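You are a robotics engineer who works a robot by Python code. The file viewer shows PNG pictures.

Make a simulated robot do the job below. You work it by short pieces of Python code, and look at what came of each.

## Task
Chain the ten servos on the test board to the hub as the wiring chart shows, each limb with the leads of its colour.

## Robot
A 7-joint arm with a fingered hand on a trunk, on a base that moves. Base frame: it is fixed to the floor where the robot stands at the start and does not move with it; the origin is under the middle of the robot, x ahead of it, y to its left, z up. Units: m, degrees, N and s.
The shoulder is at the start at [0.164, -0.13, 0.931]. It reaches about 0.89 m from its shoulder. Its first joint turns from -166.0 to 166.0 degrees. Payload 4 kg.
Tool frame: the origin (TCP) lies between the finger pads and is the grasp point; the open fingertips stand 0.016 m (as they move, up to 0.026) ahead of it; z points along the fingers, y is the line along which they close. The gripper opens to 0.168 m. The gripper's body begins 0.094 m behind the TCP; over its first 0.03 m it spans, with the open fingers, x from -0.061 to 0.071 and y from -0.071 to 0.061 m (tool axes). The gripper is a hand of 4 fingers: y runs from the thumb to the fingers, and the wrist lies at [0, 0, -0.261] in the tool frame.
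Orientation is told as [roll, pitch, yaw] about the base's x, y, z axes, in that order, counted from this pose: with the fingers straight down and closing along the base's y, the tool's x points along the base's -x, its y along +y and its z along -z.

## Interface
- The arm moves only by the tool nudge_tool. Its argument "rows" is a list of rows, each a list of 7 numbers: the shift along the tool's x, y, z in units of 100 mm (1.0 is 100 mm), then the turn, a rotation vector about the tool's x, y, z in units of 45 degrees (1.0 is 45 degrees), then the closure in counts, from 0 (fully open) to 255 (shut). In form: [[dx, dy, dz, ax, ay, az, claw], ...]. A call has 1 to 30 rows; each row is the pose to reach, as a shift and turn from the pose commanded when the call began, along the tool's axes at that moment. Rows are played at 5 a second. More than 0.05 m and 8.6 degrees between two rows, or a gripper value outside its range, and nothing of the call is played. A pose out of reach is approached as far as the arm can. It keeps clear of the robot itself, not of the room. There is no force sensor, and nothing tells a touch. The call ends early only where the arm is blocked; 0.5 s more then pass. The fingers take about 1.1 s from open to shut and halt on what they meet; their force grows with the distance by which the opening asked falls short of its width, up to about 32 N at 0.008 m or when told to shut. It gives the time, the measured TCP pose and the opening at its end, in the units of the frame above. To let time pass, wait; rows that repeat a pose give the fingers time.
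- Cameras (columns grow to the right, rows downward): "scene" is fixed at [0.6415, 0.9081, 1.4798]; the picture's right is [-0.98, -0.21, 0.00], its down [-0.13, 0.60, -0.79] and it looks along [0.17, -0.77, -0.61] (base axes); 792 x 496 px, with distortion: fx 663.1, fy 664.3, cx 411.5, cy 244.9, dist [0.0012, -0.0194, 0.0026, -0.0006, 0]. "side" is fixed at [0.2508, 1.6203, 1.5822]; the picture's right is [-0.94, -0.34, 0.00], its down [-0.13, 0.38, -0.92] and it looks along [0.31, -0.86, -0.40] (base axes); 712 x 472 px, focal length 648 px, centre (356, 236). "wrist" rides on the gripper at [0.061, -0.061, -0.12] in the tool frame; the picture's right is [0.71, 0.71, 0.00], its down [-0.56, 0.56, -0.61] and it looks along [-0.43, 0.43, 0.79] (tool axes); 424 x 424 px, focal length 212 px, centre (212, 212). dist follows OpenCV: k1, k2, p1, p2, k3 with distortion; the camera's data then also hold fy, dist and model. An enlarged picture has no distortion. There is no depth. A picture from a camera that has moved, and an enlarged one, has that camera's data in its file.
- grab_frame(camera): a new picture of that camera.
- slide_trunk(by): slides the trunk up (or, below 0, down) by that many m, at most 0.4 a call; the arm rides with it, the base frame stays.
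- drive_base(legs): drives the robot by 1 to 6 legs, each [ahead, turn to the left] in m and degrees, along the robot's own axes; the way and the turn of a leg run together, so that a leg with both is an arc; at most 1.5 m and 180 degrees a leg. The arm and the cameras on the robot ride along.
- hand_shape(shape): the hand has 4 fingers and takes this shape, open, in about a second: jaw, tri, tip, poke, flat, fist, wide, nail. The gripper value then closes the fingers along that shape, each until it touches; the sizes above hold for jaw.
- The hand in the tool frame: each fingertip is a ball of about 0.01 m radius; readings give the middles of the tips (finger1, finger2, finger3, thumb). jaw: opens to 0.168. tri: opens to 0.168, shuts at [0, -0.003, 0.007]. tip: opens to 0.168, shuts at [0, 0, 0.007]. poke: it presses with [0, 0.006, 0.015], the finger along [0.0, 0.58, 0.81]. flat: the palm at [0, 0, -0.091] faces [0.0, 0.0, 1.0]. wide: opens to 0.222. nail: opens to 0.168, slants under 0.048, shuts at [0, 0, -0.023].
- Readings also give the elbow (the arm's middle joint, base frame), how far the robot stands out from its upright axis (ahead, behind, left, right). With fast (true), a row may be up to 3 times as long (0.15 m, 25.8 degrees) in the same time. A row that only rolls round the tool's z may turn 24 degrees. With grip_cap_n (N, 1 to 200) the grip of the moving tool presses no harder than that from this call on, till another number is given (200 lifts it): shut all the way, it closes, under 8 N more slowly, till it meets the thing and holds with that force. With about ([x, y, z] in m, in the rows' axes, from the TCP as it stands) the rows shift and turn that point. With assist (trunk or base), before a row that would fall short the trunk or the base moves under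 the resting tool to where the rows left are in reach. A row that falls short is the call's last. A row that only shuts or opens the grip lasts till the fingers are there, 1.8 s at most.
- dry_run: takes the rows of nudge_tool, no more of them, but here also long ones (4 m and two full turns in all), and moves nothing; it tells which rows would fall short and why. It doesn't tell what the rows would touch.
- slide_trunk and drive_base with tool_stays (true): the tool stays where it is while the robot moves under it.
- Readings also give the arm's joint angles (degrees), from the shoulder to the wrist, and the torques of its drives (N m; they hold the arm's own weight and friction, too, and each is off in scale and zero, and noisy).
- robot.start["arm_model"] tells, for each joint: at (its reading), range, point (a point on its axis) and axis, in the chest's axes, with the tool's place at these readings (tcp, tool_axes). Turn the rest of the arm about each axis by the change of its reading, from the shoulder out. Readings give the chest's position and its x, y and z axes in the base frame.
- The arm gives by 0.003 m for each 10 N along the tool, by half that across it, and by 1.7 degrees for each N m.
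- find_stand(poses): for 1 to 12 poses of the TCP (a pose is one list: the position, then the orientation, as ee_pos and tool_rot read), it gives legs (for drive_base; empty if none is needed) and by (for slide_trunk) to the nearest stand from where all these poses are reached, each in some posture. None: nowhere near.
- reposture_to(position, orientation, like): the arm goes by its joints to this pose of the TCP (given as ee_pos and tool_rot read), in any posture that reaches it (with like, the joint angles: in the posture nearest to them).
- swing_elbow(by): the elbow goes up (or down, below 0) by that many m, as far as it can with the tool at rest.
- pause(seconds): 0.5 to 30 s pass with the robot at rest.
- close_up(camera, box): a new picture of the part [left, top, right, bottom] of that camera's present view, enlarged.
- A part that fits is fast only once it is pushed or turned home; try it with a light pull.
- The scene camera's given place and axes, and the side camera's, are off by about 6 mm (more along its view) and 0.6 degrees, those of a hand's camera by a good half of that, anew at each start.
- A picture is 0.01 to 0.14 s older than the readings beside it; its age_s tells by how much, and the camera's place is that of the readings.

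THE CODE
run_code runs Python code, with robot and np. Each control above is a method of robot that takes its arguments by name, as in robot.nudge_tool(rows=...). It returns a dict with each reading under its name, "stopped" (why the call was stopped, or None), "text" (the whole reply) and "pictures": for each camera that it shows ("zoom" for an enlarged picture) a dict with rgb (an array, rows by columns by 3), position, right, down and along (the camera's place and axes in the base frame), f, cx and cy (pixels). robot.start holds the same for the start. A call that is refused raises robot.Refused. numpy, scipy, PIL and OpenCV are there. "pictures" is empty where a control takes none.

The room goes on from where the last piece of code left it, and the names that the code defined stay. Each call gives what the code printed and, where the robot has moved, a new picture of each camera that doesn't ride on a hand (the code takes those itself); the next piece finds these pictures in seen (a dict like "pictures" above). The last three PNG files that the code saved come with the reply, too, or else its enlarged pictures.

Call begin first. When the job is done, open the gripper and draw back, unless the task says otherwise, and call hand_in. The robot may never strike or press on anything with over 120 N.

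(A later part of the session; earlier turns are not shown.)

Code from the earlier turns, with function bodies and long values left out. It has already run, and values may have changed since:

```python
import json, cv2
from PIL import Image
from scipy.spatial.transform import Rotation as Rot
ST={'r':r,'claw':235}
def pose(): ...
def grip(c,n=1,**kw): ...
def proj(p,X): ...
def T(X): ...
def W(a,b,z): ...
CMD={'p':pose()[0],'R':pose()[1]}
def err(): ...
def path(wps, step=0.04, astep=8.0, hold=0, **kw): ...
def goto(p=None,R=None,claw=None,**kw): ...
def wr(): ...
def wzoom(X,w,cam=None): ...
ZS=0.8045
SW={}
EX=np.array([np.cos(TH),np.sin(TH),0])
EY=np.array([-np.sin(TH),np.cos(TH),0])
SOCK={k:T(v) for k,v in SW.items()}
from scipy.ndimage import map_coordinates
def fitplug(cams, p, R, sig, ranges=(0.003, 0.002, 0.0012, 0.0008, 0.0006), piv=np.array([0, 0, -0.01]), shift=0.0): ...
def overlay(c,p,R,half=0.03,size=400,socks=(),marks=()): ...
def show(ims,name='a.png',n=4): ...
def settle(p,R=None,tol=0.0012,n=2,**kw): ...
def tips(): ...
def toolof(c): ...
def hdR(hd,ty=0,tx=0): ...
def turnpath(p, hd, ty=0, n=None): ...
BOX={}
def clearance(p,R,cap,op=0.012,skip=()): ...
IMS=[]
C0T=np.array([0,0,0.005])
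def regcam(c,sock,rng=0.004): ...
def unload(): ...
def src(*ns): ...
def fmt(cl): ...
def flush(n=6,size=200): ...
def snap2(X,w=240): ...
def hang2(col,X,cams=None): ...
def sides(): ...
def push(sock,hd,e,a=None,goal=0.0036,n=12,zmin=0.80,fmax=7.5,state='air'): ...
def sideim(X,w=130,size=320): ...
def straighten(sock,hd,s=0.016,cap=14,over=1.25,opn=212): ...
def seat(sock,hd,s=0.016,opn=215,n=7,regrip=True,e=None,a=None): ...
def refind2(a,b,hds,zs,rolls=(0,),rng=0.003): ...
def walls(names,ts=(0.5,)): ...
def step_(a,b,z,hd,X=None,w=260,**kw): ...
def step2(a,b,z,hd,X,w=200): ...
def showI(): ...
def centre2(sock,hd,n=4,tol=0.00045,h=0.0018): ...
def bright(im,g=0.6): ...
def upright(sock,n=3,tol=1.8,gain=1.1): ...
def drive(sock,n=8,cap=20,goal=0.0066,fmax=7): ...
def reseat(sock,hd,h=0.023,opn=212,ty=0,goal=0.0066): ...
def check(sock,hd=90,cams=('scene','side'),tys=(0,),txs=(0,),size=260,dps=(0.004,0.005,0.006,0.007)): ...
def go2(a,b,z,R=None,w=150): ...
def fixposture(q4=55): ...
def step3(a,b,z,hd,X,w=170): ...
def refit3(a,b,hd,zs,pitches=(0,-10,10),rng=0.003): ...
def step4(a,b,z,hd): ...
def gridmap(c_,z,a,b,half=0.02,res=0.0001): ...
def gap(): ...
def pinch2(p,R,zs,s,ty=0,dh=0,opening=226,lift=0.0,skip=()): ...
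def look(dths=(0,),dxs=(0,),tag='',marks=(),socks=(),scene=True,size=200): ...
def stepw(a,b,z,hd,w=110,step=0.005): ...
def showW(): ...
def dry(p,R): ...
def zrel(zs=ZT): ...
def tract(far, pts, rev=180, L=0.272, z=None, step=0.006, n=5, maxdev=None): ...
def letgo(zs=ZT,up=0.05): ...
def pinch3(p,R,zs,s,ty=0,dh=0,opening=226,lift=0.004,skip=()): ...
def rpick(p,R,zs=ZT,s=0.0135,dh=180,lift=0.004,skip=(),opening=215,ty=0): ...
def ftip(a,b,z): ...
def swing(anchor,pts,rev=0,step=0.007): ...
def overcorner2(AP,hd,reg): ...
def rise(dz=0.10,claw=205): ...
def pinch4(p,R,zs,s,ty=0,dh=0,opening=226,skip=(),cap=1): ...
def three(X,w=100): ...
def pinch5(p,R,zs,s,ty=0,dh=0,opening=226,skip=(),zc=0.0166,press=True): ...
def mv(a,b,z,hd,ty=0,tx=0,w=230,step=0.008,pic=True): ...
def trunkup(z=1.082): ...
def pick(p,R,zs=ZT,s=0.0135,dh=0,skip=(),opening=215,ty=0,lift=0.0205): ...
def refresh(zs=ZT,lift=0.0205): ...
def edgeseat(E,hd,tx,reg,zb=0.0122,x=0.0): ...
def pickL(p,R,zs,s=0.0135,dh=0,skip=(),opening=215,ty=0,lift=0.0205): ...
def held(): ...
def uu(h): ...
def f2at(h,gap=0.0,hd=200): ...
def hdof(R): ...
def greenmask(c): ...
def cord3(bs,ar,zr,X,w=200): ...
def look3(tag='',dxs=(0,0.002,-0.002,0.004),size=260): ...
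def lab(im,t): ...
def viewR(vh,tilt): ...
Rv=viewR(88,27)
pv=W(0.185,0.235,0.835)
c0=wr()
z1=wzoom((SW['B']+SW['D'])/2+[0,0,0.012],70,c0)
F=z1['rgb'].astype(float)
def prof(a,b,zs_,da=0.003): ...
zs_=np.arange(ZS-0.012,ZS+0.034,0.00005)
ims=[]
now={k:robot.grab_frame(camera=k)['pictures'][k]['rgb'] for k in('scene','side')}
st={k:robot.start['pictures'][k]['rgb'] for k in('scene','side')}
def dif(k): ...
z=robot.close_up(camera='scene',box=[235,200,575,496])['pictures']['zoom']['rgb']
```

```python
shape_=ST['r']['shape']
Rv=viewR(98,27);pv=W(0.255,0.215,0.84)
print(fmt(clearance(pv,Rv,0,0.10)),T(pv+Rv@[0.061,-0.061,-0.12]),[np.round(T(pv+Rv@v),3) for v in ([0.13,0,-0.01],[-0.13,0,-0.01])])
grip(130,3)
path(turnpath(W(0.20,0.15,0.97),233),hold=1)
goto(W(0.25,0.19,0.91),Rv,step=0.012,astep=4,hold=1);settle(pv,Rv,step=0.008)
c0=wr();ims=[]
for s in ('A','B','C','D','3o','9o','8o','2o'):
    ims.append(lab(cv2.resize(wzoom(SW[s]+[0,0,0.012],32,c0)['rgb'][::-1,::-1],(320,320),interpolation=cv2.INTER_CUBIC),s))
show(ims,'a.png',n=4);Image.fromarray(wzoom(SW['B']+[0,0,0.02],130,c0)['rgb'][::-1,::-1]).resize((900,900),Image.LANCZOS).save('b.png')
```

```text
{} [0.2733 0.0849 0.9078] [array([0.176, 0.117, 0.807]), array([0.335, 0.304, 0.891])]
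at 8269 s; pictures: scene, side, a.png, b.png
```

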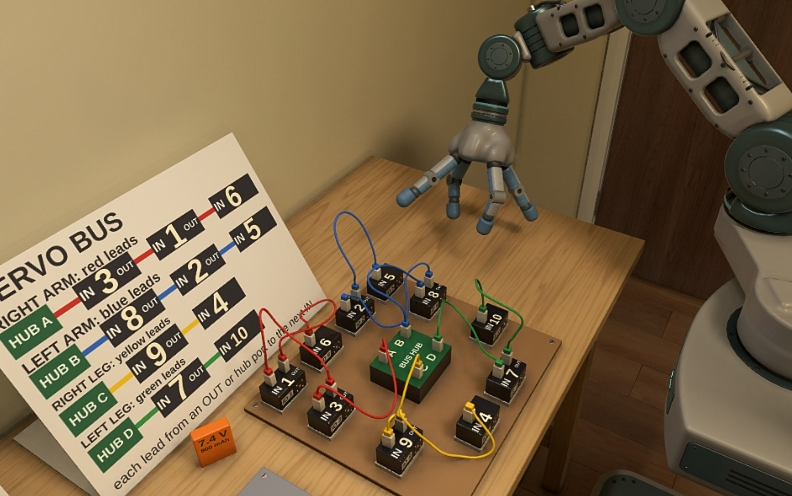

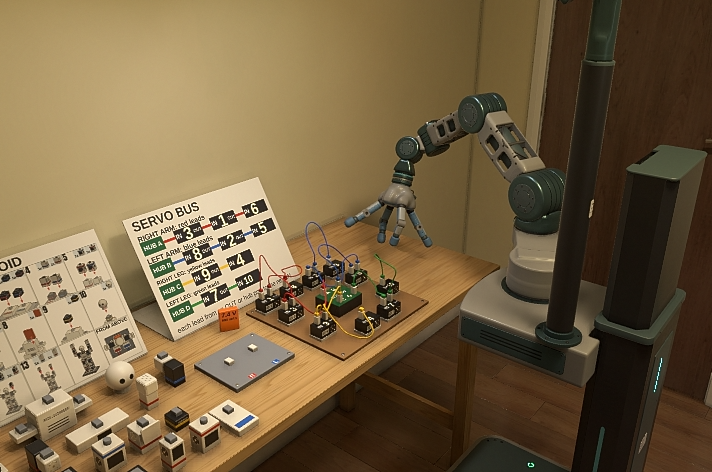

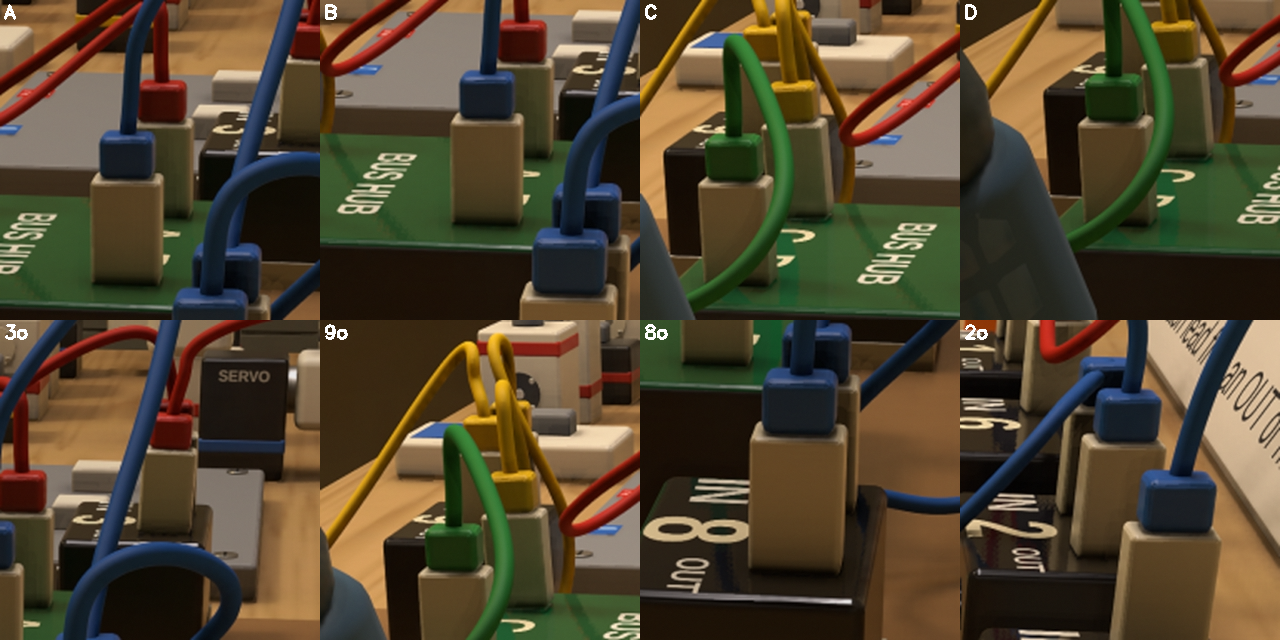

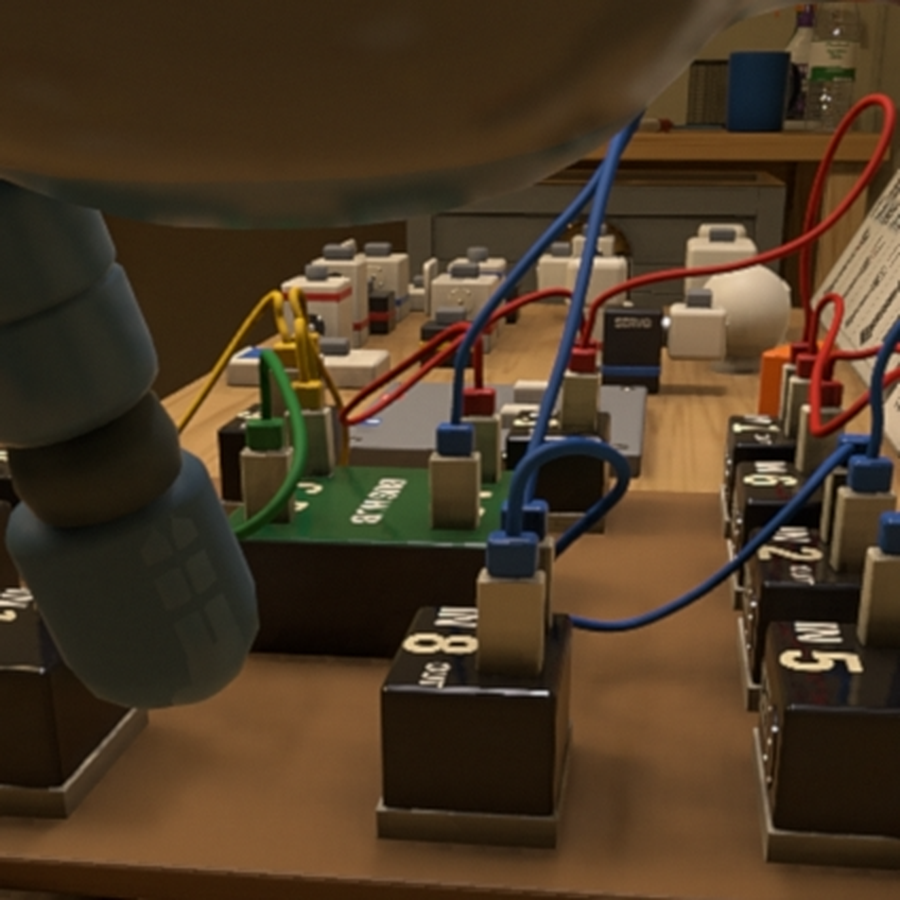

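```python
ims=[]
for s in ('A','B','C','D','3o','8o','2o','5i'):
    c=wzoom(SW[s]+[0,0,0.012],32,c0);best=None
    for da in (-0.002,0,0.002):
        for dz in (-0.002,0,0.002):
            for lean in (-3,0,3):
                R=Rot.from_rotvec(EY*np.radians(lean)).as_matrix()@hdR(90);p=SW[s]+da*EX+[0,0,dz]
                o=fitplug([c],p,R,[0.0002,0.002,0.002,0.1,0.005,0.02],ranges=(0.0018,0.0012,0.0008,0.0006))
                if best is None or o[2][0]>best[2][0]: best=o
    top=-best[1][:,2];print(s,'lean a %.1f'%np.degrees(top@EX),np.round((T(best[0])-SOCK[s])*1000,1),best[2])
    ims.append(lab(overlay(c,best[0],best[1],size=300,half=0.022)[::-1,::-1],s))
show(ims,'a.png',n=4)
```

```text
A lean a 0.4 [ 0.4  0.  -0.2] [50]
B lean a 0.4 [ 0.5  0.  -0.5] [98]
C lean a -2.5 [-0.2  0.   0.2] [102]
D lean a 0.0 [-0.1  0.  -0.3] [101]
3o lean a 1.3 [ 0.8 -0.  -1.9] [63]
8o lean a 0.6 [ 0.4  0.  -0.1] [106]
2o lean a 0.3 [ 0.2  0.  -0.7] [76]
5i lean a -0.2 [ 0.1  0.  -0.1] [101]
at 8269 s; pictures: a.png
```

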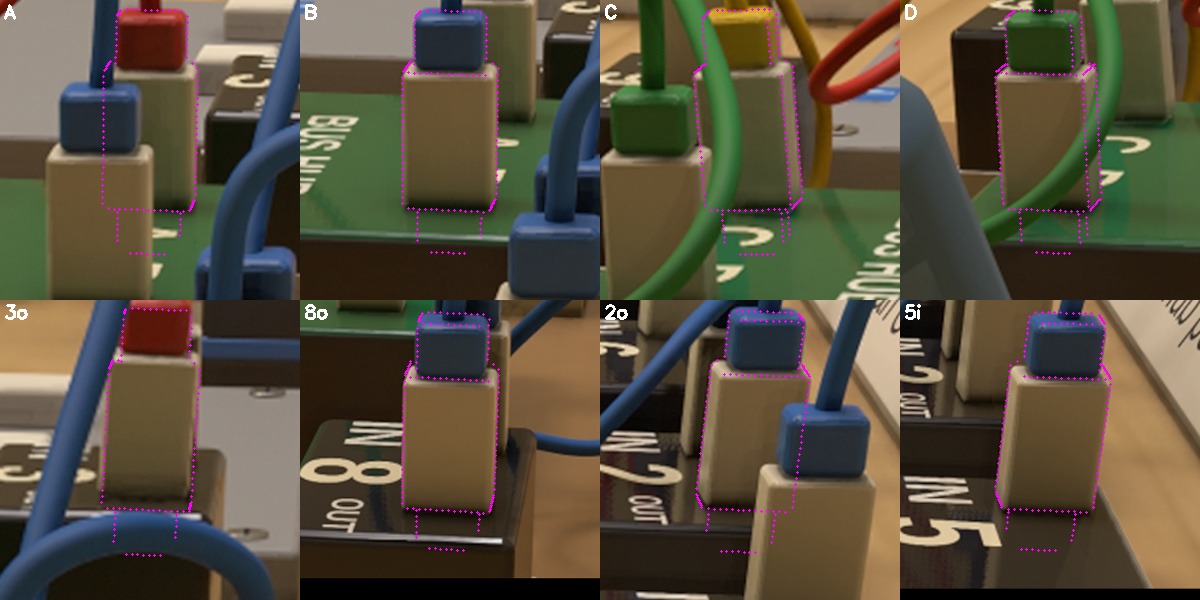

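```python
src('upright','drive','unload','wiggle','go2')
print({k:np.round(v[:2],3).tolist() for k,v in SOCK.items()})
for s in ('C','3o','1i'):
    for ty in (-8,0,8):
        Rg=hdR(90,ty);G=SW[s]-Rg@[0,0,0.005]*[1,1,0]
        print(s,ty,[fmt(clearance(G+[0,0,0.020],Rg,cap,skip=('plug'+s,))) for cap in (1,25)])
goto(W(0.23,0.17,0.93),Rv,step=0.012);goto(W(0.12,0.14,1.0),hdR(233),step=0.012,astep=5);ST['hd']=233
path(turnpath(W(0.10,0.20,1.02),90),hold=1);grip(205,2)
path(turnpath(W(0.167,0.50,0.99),90),hold=1)
Image.fromarray(wr()['rgb']).resize((848,848),Image.LANCZOS).save('a.png')
```

```text
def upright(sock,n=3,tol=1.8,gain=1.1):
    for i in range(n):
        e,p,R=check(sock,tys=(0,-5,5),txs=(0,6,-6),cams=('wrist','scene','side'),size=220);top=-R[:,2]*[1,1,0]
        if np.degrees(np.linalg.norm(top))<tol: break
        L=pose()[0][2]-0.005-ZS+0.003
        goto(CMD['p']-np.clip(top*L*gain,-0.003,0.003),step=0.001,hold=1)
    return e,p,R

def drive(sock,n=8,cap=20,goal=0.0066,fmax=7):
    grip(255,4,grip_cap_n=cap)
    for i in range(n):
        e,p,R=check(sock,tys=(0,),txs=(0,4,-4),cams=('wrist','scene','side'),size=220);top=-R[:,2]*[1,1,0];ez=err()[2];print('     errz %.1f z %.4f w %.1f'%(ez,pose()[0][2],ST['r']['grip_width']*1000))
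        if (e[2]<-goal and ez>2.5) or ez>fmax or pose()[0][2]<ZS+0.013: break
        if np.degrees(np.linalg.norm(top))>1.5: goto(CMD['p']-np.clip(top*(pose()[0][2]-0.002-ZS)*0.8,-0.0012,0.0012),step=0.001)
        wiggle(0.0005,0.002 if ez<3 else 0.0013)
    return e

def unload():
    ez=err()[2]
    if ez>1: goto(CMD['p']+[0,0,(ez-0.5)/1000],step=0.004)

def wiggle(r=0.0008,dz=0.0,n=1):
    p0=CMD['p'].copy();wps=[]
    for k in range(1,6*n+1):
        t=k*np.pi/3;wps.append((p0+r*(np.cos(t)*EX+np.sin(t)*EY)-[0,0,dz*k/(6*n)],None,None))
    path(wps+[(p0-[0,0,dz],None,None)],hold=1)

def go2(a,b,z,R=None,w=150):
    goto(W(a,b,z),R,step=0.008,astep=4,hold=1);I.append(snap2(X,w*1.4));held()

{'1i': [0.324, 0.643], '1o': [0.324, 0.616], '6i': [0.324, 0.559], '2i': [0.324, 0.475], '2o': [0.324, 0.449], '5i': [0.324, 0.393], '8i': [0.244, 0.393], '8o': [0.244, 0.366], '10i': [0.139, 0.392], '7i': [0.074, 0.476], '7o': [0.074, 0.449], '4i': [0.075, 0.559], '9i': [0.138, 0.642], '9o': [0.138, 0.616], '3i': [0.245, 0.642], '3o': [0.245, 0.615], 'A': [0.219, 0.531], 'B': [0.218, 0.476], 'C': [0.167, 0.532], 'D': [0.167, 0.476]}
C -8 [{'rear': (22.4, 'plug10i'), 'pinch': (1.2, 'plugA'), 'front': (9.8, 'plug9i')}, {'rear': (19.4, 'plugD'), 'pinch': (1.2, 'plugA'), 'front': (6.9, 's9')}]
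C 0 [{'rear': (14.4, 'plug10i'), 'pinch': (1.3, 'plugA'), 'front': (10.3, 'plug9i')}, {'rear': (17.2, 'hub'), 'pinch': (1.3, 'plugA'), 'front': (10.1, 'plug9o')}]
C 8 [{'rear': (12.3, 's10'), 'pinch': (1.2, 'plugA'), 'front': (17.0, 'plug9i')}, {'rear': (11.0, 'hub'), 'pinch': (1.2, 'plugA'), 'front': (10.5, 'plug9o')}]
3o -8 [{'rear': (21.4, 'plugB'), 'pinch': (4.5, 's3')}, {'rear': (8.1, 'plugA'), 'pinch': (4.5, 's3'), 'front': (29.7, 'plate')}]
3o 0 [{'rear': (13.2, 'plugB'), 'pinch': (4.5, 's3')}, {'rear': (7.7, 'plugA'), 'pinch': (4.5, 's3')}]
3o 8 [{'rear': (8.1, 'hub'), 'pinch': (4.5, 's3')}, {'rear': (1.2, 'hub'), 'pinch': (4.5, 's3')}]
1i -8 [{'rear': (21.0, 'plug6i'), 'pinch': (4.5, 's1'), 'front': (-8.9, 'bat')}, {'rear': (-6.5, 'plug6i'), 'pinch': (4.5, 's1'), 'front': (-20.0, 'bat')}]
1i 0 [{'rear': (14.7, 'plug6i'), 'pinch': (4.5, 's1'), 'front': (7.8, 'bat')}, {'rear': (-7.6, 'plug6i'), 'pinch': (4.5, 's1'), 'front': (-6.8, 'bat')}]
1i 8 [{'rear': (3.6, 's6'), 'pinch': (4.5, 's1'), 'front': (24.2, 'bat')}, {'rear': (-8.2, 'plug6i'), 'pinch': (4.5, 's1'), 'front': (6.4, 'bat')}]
at 8283 s; pictures: scene, side, a.png
```

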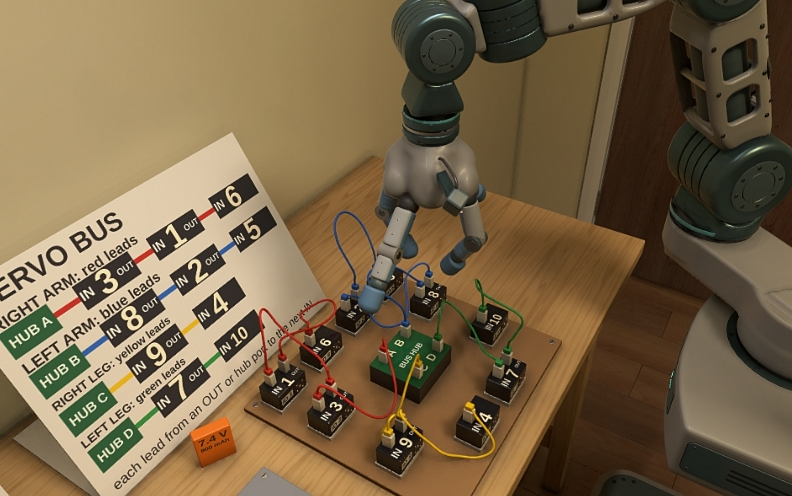

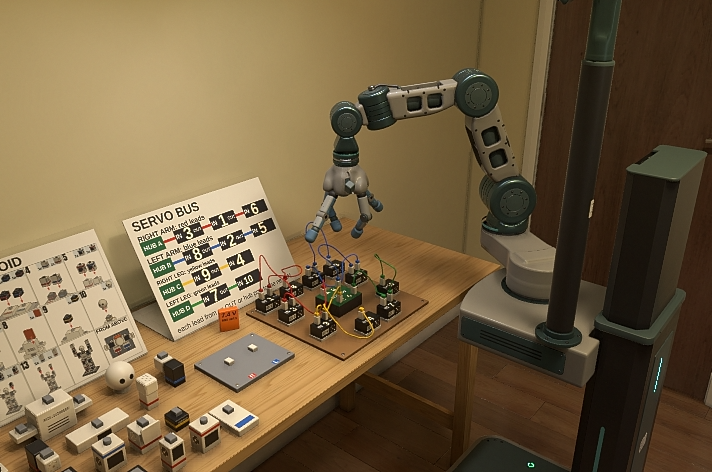

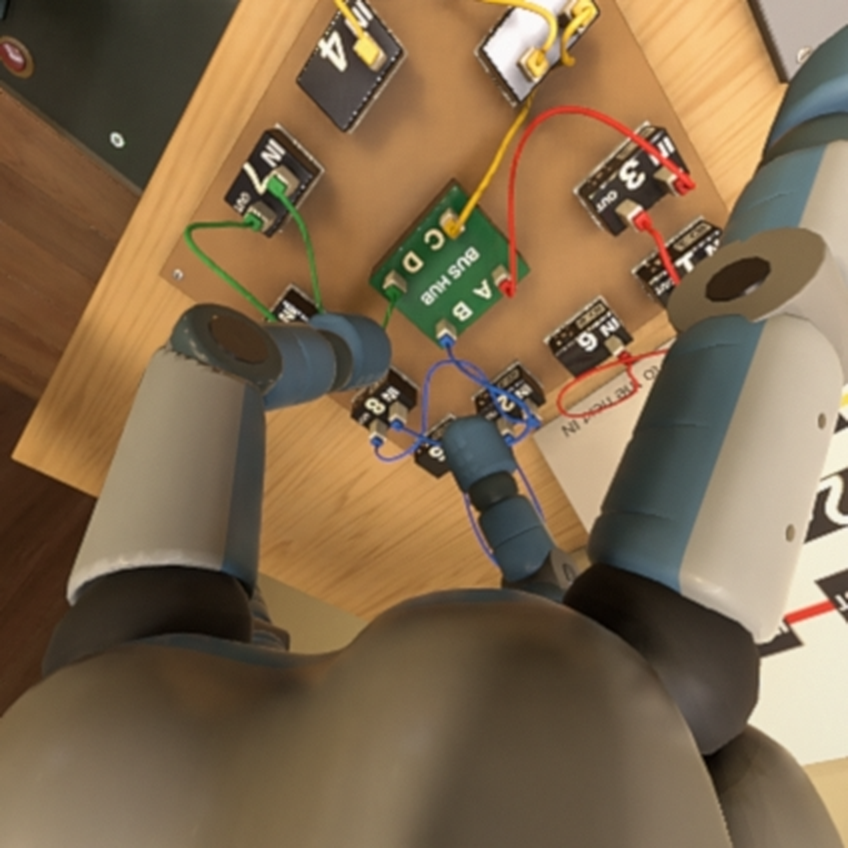

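```python
print({k:np.round(v,3).tolist() for k,v in BOX.items() if k in('bat','plate','s1','s3','s6','s9')})
Rv=viewR(0,15);ST['hd']=135
path(turnpath(W(0.16,0.62,0.99),135),hold=1);grip(130,2)
settle(W(0.19,0.645,0.94),Rv,step=0.01,astep=4)
IMS.clear()
for s in ('1i','1o','3i','3o','6i'):
    check(s,cams=('wrist','scene','side'),tys=(0,3,-3),txs=(0,3,-3),dps=(0.0062,0.007),size=260)
flush(5,size=260);Image.fromarray(wr()['rgb']).resize((640,640),Image.LANCZOS).save('b.png')
```

```text
{'s1': [0.299, 0.334, 0.603, 0.655, 0.804], 's6': [0.299, 0.334, 0.52, 0.572, 0.804], 's9': [0.113, 0.148, 0.603, 0.655, 0.804], 's3': [0.22, 0.255, 0.603, 0.655, 0.804], 'bat': [0.315, 0.351, 0.719, 0.767, 0.817], 'plate': [0.128, 0.268, 0.73, 0.9, 0.772]}
1i tip [-0.1  0.2 -6.8] top leans a 0.5 b 2.1 deg [48, 122, 107] alt [(6.8, 277), (6.8, 270), (6.8, 269), (6.8, 266)]
1o tip [ 0.   0.3 -6.8] top leans a -0.1 b -0.6 deg [84, 91, 90] alt [(6.8, 265), (6.8, 264), (6.8, 263), (6.8, 257)]
3i tip [ 0.   0.6 -6.7] top leans a 0.6 b -1.5 deg [86, 116, 109] alt [(6.7, 311), (6.8, 311), (6.8, 310), (6.8, 309)]
3o tip [-0.3  0.3 -6.4] top leans a 2.6 b -0.2 deg [99, 112, 94] alt [(6.4, 305), (6.4, 304), (6.4, 303), (6.4, 302)]
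6i tip [-0.5  0.6 -6.6] top leans a 1.9 b -1.4 deg [89, 116, 96] alt [(6.6, 301), (6.5, 297), (6.6, 297), (6.5, 293)]
at 8287 s; pictures: scene, side, a.png, b.png
```

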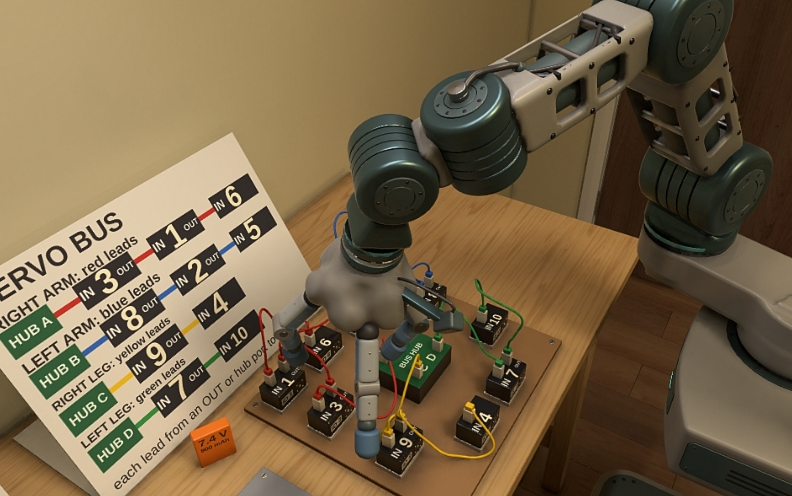

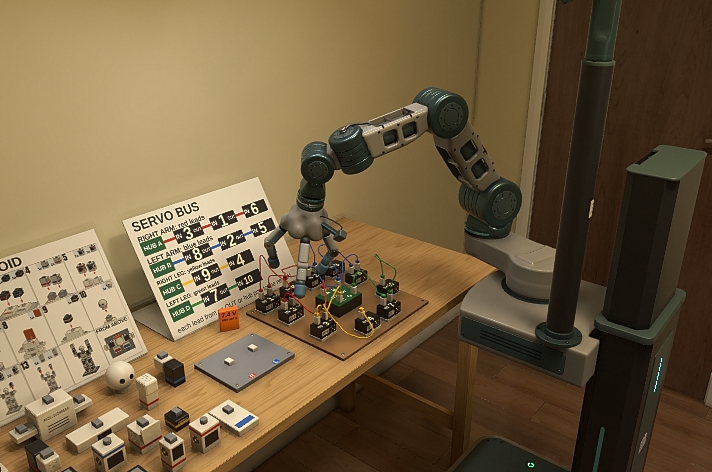

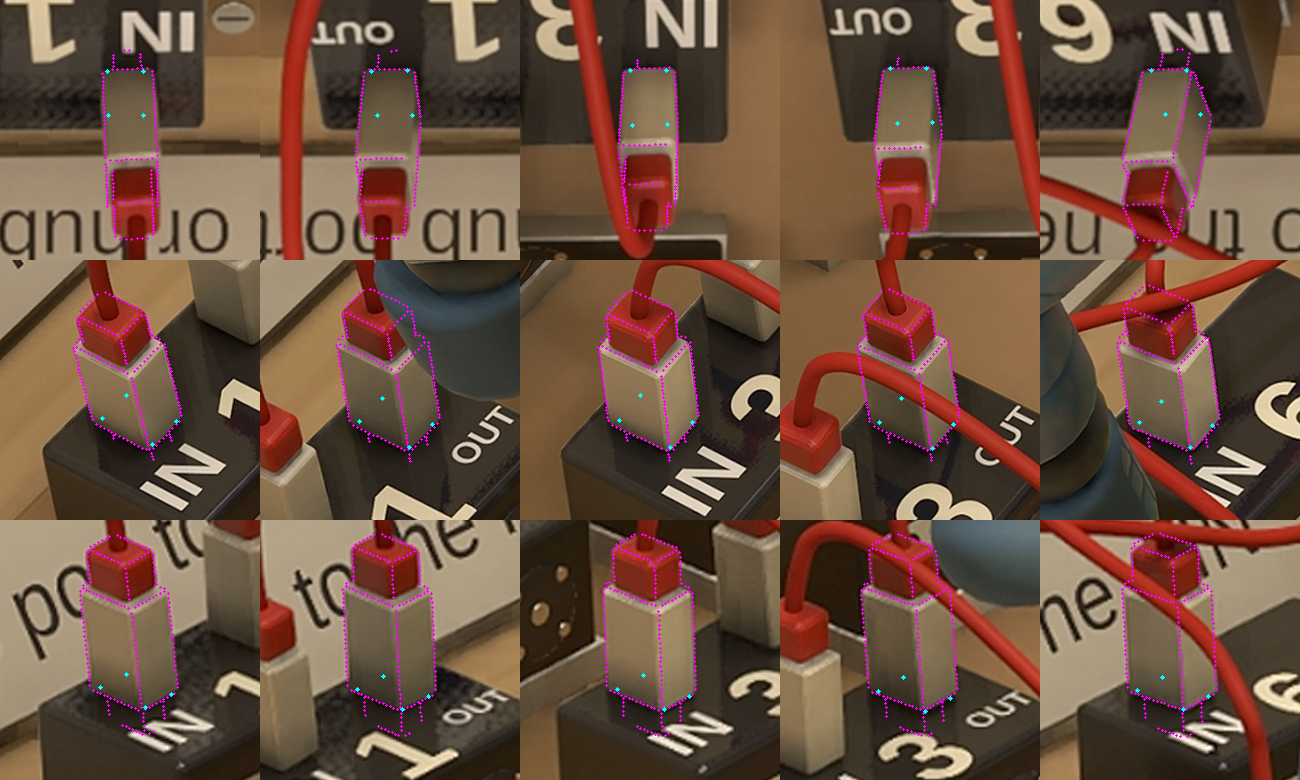

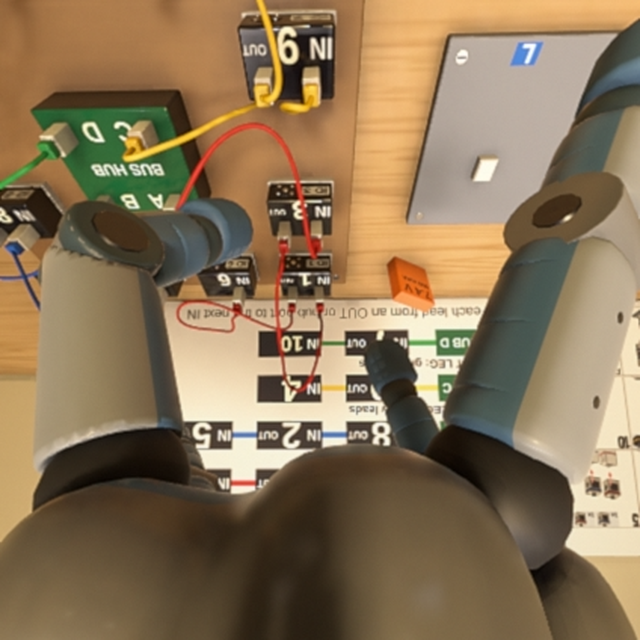

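```python
goto(W(0.16,0.62,0.99),hdR(135),step=0.012,astep=4);grip(215,2)
path(turnpath(W(0.165,0.532,0.97),90),hold=1)
for tx in (-10,-6,0,6,10):
    Rg=hdR(90,0,tx);G=SW['C']+[0,0,0.017]-Rg@C0T
    print(tx,np.round(T(G+Rg@[0,0,-0.1])-T(G),3),[fmt(clearance(G,Rg,cap,op,skip=('plugC',))) for cap,op in((0,0.024),(1,0.018),(25,0.008))])
print(C0T)
for c_ in (240,236,232,228): grip(c_,2,grip_cap_n=1);print(c_,tips())
```

```text
-10 [-0.017  0.     0.098] [{'rear': (10.7, 'plug10i'), 'pinch': (4.5, 'plugA'), 'front': (8.7, 'plug9i')}, {'rear': (12.3, 'plug10i'), 'pinch': (4.5, 'hub'), 'front': (7.6, 'plug9i')}, {'rear': (18.4, 'hub'), 'pinch': (3.9, 'hub'), 'front': (7.6, 'plug9o')}]
-6 [-0.01   0.     0.099] [{'rear': (11.9, 'plug10i'), 'pinch': (1.9, 'plugA'), 'front': (10.1, 'plug9i')}, {'rear': (13.2, 'plug10i'), 'pinch': (4.0, 'plugA'), 'front': (8.9, 'plug9i')}, {'rear': (18.4, 'hub'), 'pinch': (5.0, 'hub'), 'front': (8.9, 'plug9o')}]
0 [0.  0.  0.1] [{'rear': (13.6, 'plug10i'), 'pinch': (-1.7, 'plugA'), 'front': (12.0, 'plug9i')}, {'rear': (14.7, 'plug10i'), 'pinch': (0.7, 'plugA'), 'front': (10.7, 'plug9i')}, {'rear': (18.4, 'hub'), 'pinch': (3.9, 'plugA'), 'front': (10.1, 'plug9o')}]
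6 [0.01  0.    0.099] [{'rear': (15.4, 'plug10i'), 'pinch': (-4.5, 'plugA'), 'front': (14.0, 'plug9i')}, {'rear': (16.1, 'plug10i'), 'pinch': (-3.3, 'plugA'), 'front': (12.4, 'plug9i')}, {'rear': (18.4, 'hub'), 'pinch': (-0.5, 'plugA'), 'front': (11.1, 'plug9o')}]
10 [0.017 0.    0.098] [{'rear': (16.5, 'plug10i'), 'pinch': (-7.6, 'plugA'), 'front': (15.2, 'plug9i')}, {'rear': (17.1, 'plug10i'), 'pinch': (-6.5, 'plugA'), 'front': (13.6, 'plug9i')}, {'rear': (18.4, 'hub'), 'pinch': (-3.4, 'plugA'), 'front': (11.3, 'plug9o')}]
[0.    0.    0.005]
240 w 10.3 side x 125 z -11.7 | f2 [-0.3 13.5  6. ] th [ -0.6 -13.4   7.3]
236 w 13.5 side x 124 z -13.2 | f2 [-0.6 15.8  7. ] th [ -0.6 -15.5   6.9]
232 w 15.1 side x 124 z -13.2 | f2 [-0.1 16.9  8.3] th [ -0.7 -16.7   6.8]
228 w 18.3 side x 124 z -13.2 | f2 [-0.2 17.4  7.3] th [  0.1 -18.    6.7]
at 8296 s; pictures: scene, side
```

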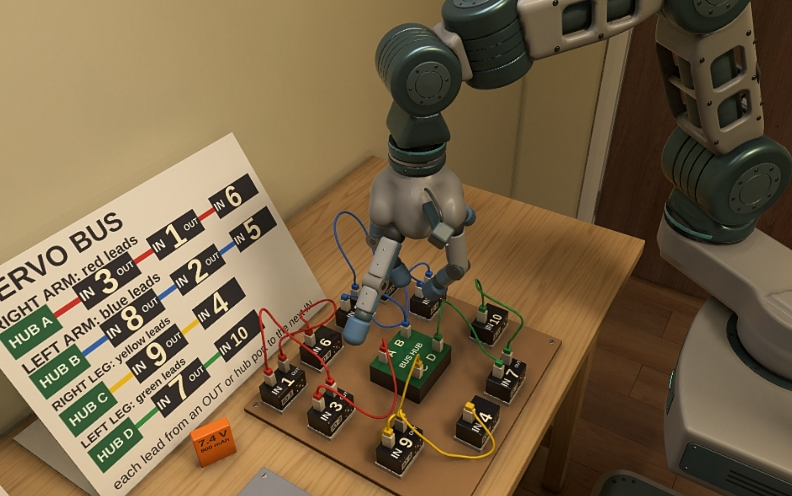

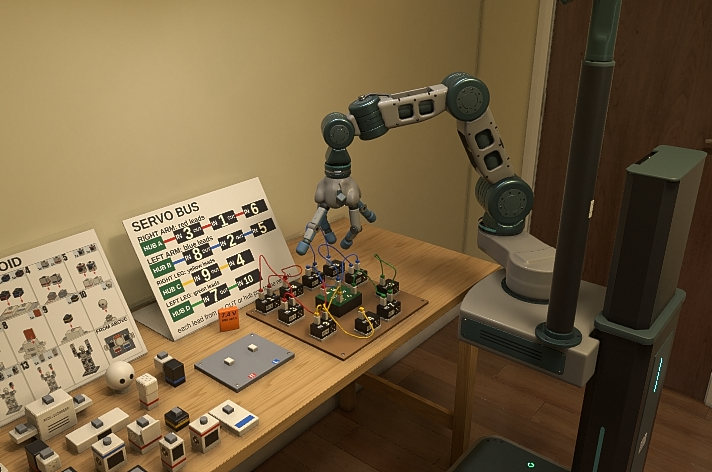

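```python
Rg=hdR(90,0,-9);G=SW['C']+[0,0,0.017]-Rg@C0T;I=[];X=W(0.167,0.52,0.84)
grip(221,2,grip_cap_n=1);print(tips())
settle(G+[0,0,0.075],Rg,step=0.01,astep=3);I.append(snap2(X,330))
settle(G+[0,0,0.035],Rg,step=0.006,tol=0.001);I.append(snap2(X,330))
c0=wr();dw=regcam(wzoom(SW['C'],150,c0),'C');print('dw',None if dw is None else np.round(dw*1000,1),np.round(err()[:3],1))
showI();IMS.clear();check('C',cams=('wrist','scene','side'),txs=(0,3,-3),size=260);show(IMS[-1],'b.png')
```

```text
w 22.6 side x 124 z -13.2 | f2 [-0.3 19.5  7.2] th [  0.2 -20.8   7.1]
dw [-0.7  2.5  0. ] [1.1 0.1 0.1]
C tip [ 0.1  0.2 -6.2] top leans a -2.2 b -0.7 deg [77, 98, 114] alt [(6.2, 289), (6.4, 287), (6.3, 285), (6.4, 285)]
at 8303 s; pictures: scene, side, a.png, b.png
```

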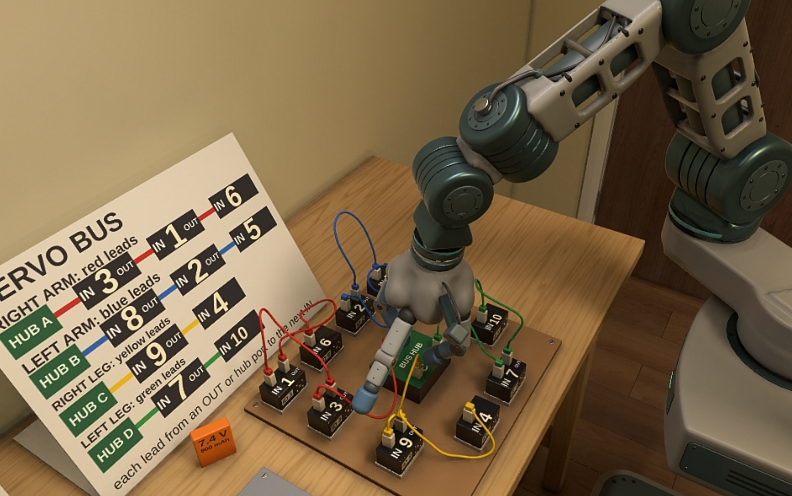

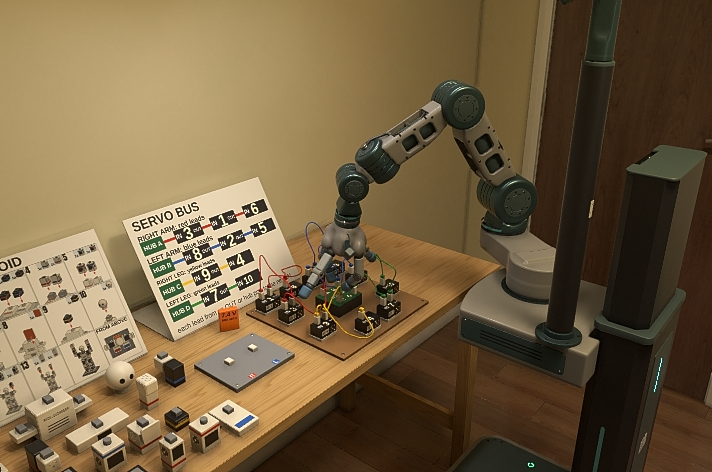

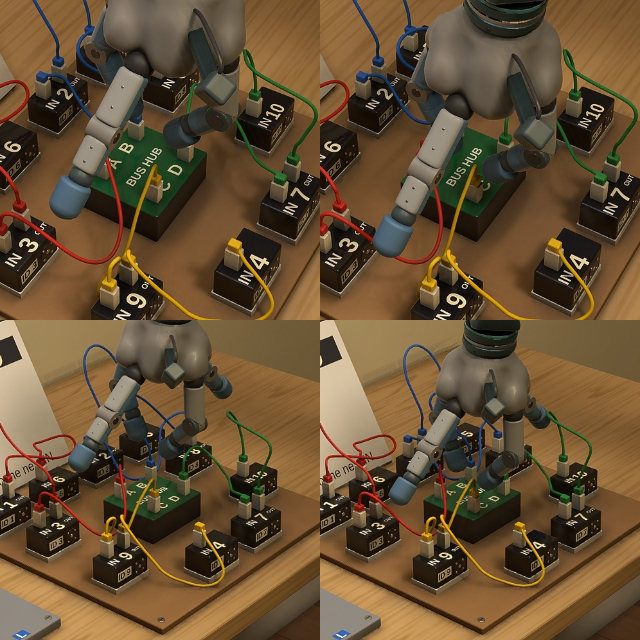

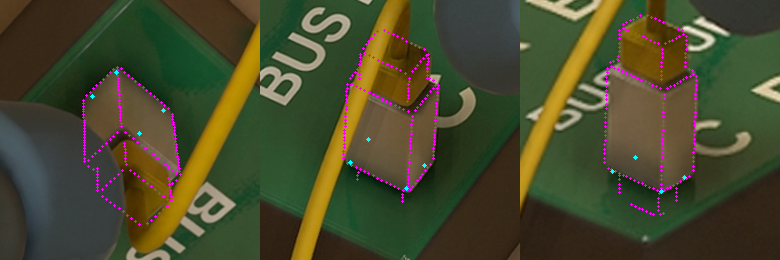

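```python
I=[];G2=G-dw*[1,1,0]-0.0005*EX
settle(G2+[0,0,0.015],Rg,step=0.005,tol=0.0008)
settle(G2,Rg,step=0.004,tol=0.0008);I.append(snap2(X,330))
c0=wr();dw2=regcam(wzoom(SW['C'],150,c0),'C');pt,Rt=toolof(c0);print('dw',None if dw2 is None else np.round(dw2*1000,1),np.round(err()[:3],1))
if dw2 is not None: print('pinch centre from socket',np.round((T(pt+dw2+Rt@C0T)-SOCK['C'])*1000,1))
IMS.clear();check('C',cams=('wrist','scene','side'),txs=(0,3,-3),size=260);show(IMS[-1],'b.png');I.append(snap2(W(0.19,0.532,0.825),130));showI()
```

```text
dw [-0.5  2.1  0. ] [-1.   0.8 -0.2]
pinch centre from socket [-0.6  0.8 16.7]
C tip [ 0.  -0.3 -6.5] top leans a -2.6 b 0.3 deg [101, 110, 120] alt [(6.5, 331), (6.5, 330), (6.5, 327), (6.6, 326)]
at 8308 s; pictures: scene, side, b.png, a.png
```

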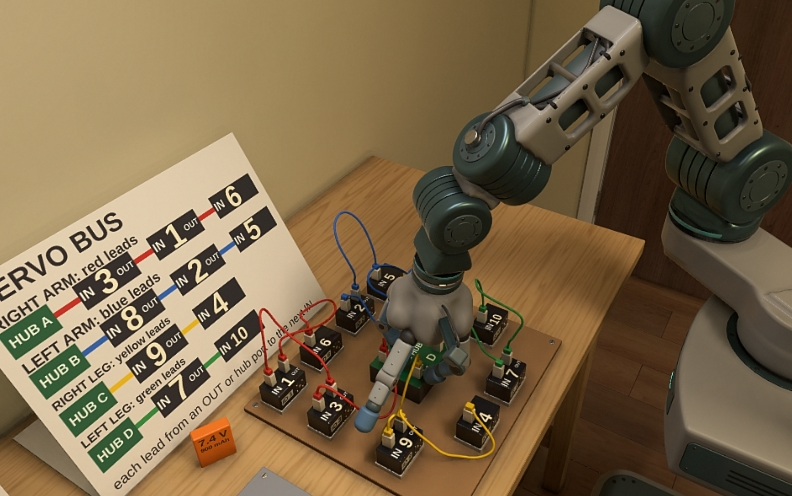

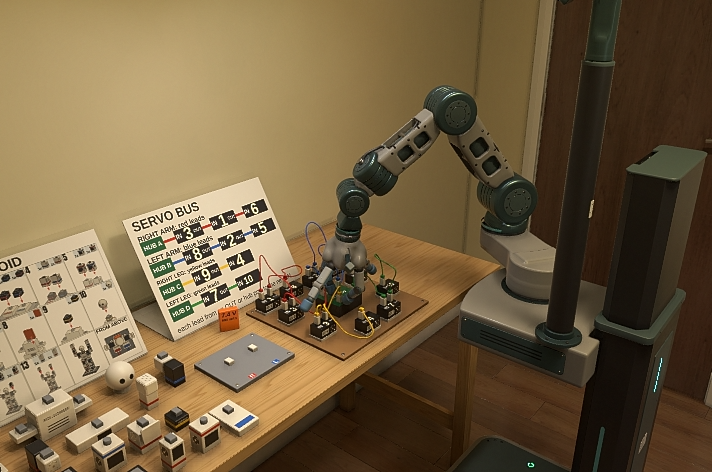

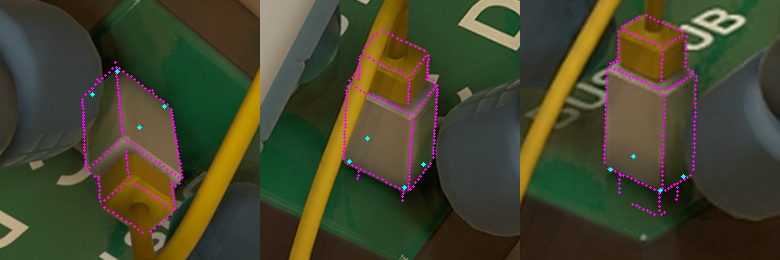

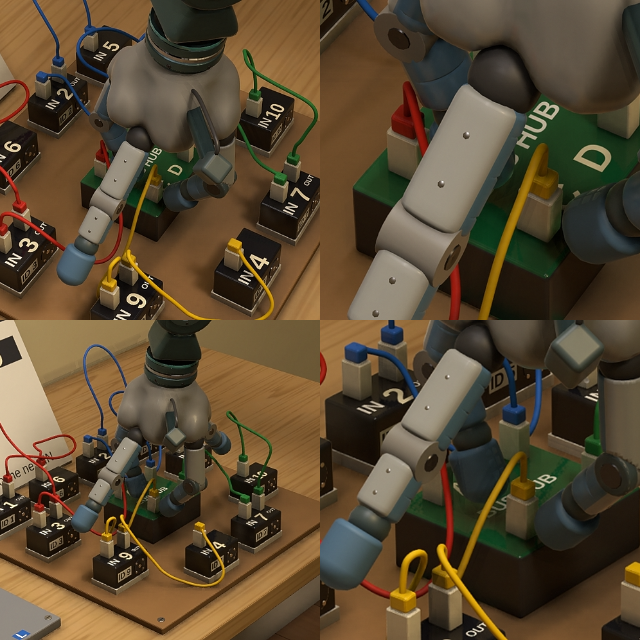

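```python
IMS.clear()
goto(CMD['p']-[0,0,0.001]-0.0004*EY,hold=1)
grip(236,2,grip_cap_n=1);grip(255,3,grip_cap_n=2);grip(255,3,grip_cap_n=4);print(tips(),np.round(err()[:3],1))
check('C',cams=('wrist','scene','side'),txs=(0,3,-3),size=220);z0=pose()[0][2]
goto(CMD['p']+[0,0,0.0015],step=0.0008,hold=3);print('pull: rose %.1f'%((pose()[0][2]-z0)*1000),np.round(err()[:3],1))
check('C',cams=('wrist','scene','side'),txs=(0,3,-3),size=220)
goto(CMD['p']-[0,0,0.0015]+0.0007*EX,step=0.0008,hold=1)
e=drive('C',n=5,cap=18,goal=0.0066,fmax=5)
flush(7,size=190)
```

```text
w 8.5 side x 109 z -1.8 | f2 [-0.2 14.1  6.8] th [  0.9 -15.1   7.6] [ 0.2  1.1 -0.4]
C tip [-0.2  0.2 -6.2] top leans a 1.6 b 0.3 deg [93, 105, 100] alt [(6.2, 298), (6.1, 295), (6.1, 294), (6.1, 288)]
pull: rose 1.2 [ 0.7 -0.1 -0.7]
C tip [-0.2  0.1 -6.2] top leans a 1.2 b 0.5 deg [94, 109, 102] alt [(6.2, 305), (6.1, 302), (6.0, 302), (6.2, 299)]
C tip [-0.2  0.1 -6.2] top leans a 2.0 b 1.6 deg [77, 98, 97] alt [(6.2, 272), (6.0, 267), (6.1, 263), (6.1, 261)]
     errz -1.2 z 0.8242 w 9.6
C tip [ 0.  -0.3 -6.4] top leans a 2.2 b 0.5 deg [82, 92, 86] alt [(6.4, 260), (6.4, 255), (6.3, 252), (6.4, 252)]
     errz 0.9 z 0.8243 w 10.0
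C tip [ 0.2 -0.1 -6.5] top leans a 0.9 b 0.7 deg [81, 92, 96] alt [(6.5, 269), (6.5, 266), (6.4, 263), (6.5, 261)]
     errz 2.2 z 0.8236 w 10.0
C tip [-0.2  0.6 -6.9] top leans a 2.5 b -3.5 deg [84, 85, 91] alt [(6.9, 260), (6.8, 259), (6.7, 253), (6.8, 250)]
     errz 3.2 z 0.8226 w 11.0
at 8321 s; pictures: scene, side, a.png
```

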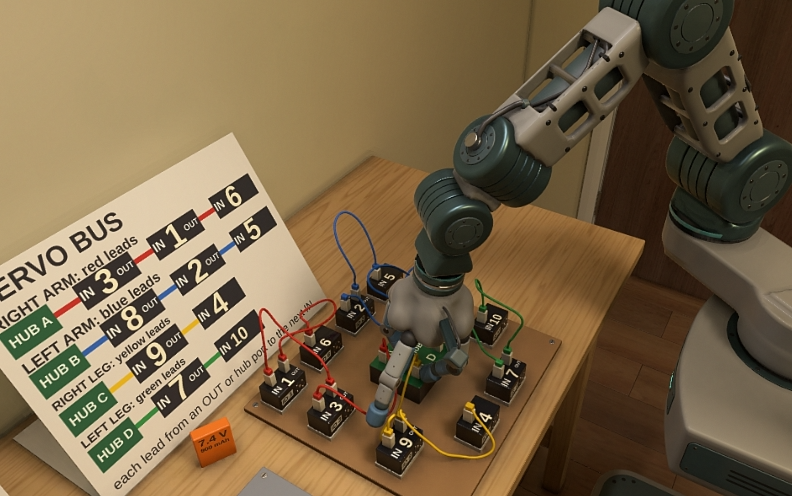

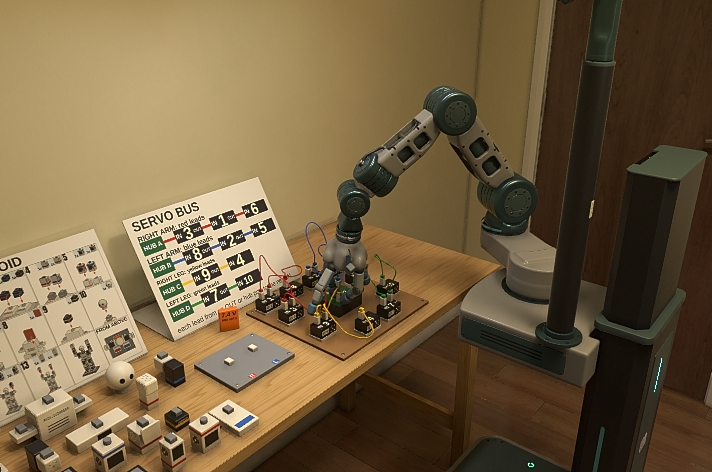

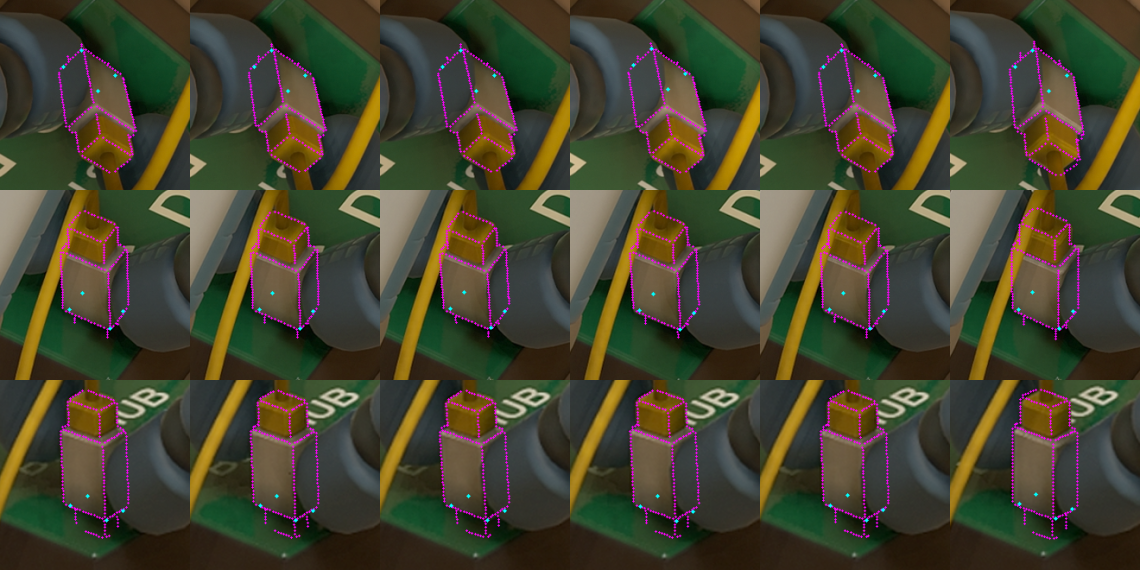

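```python
IMS.clear()
for k in range(3):
    e,p,R=check('C',cams=('wrist','scene','side'),tys=(0,3,-3),txs=(0,3,-3),dps=(0.0062,0.007),size=220);top=-R[:,2]*[1,1,0];print('    ',np.round(err()[:3],1))
    if np.degrees(np.linalg.norm(top))<1.3: break
    goto(CMD['p']-np.clip(top*0.016*0.8,-0.001,0.001),step=0.0007,hold=2)
unload();grip(255,2,grip_cap_n=4);grip(236,2,grip_cap_n=1);grip(224,2)
check('C',cams=('wrist','scene','side'),tys=(0,3,-3),txs=(0,3,-3),dps=(0.0062,0.007),size=220)
flush(4,size=220)
```

```text
C tip [-0.1  0.5 -7.1] top leans a 2.5 b -3.6 deg [83, 83, 97] alt [(7.1, 263), (6.9, 254), (7.0, 253), (6.8, 252)]
     [-0.1  1.4  3.2]
C tip [ 0.3 -0.4 -6.9] top leans a -1.0 b 1.2 deg [86, 82, 86] alt [(6.9, 254), (7.0, 253), (7.1, 248), (7.0, 248)]
     [0.4 1.  3.2]
C tip [ 0.3 -0.4 -7. ] top leans a -0.8 b 0.9 deg [73, 85, 98] alt [(7.0, 256), (7.0, 251), (6.9, 249), (7.3, 248)]
     [0.2 1.3 3.2]
C tip [ 0.5 -0.6 -6.9] top leans a -0.9 b 1.4 deg [100, 115, 117] alt [(6.9, 332), (7.0, 331), (7.0, 327), (7.0, 326)]
at 8326 s; pictures: scene, side, a.png
```

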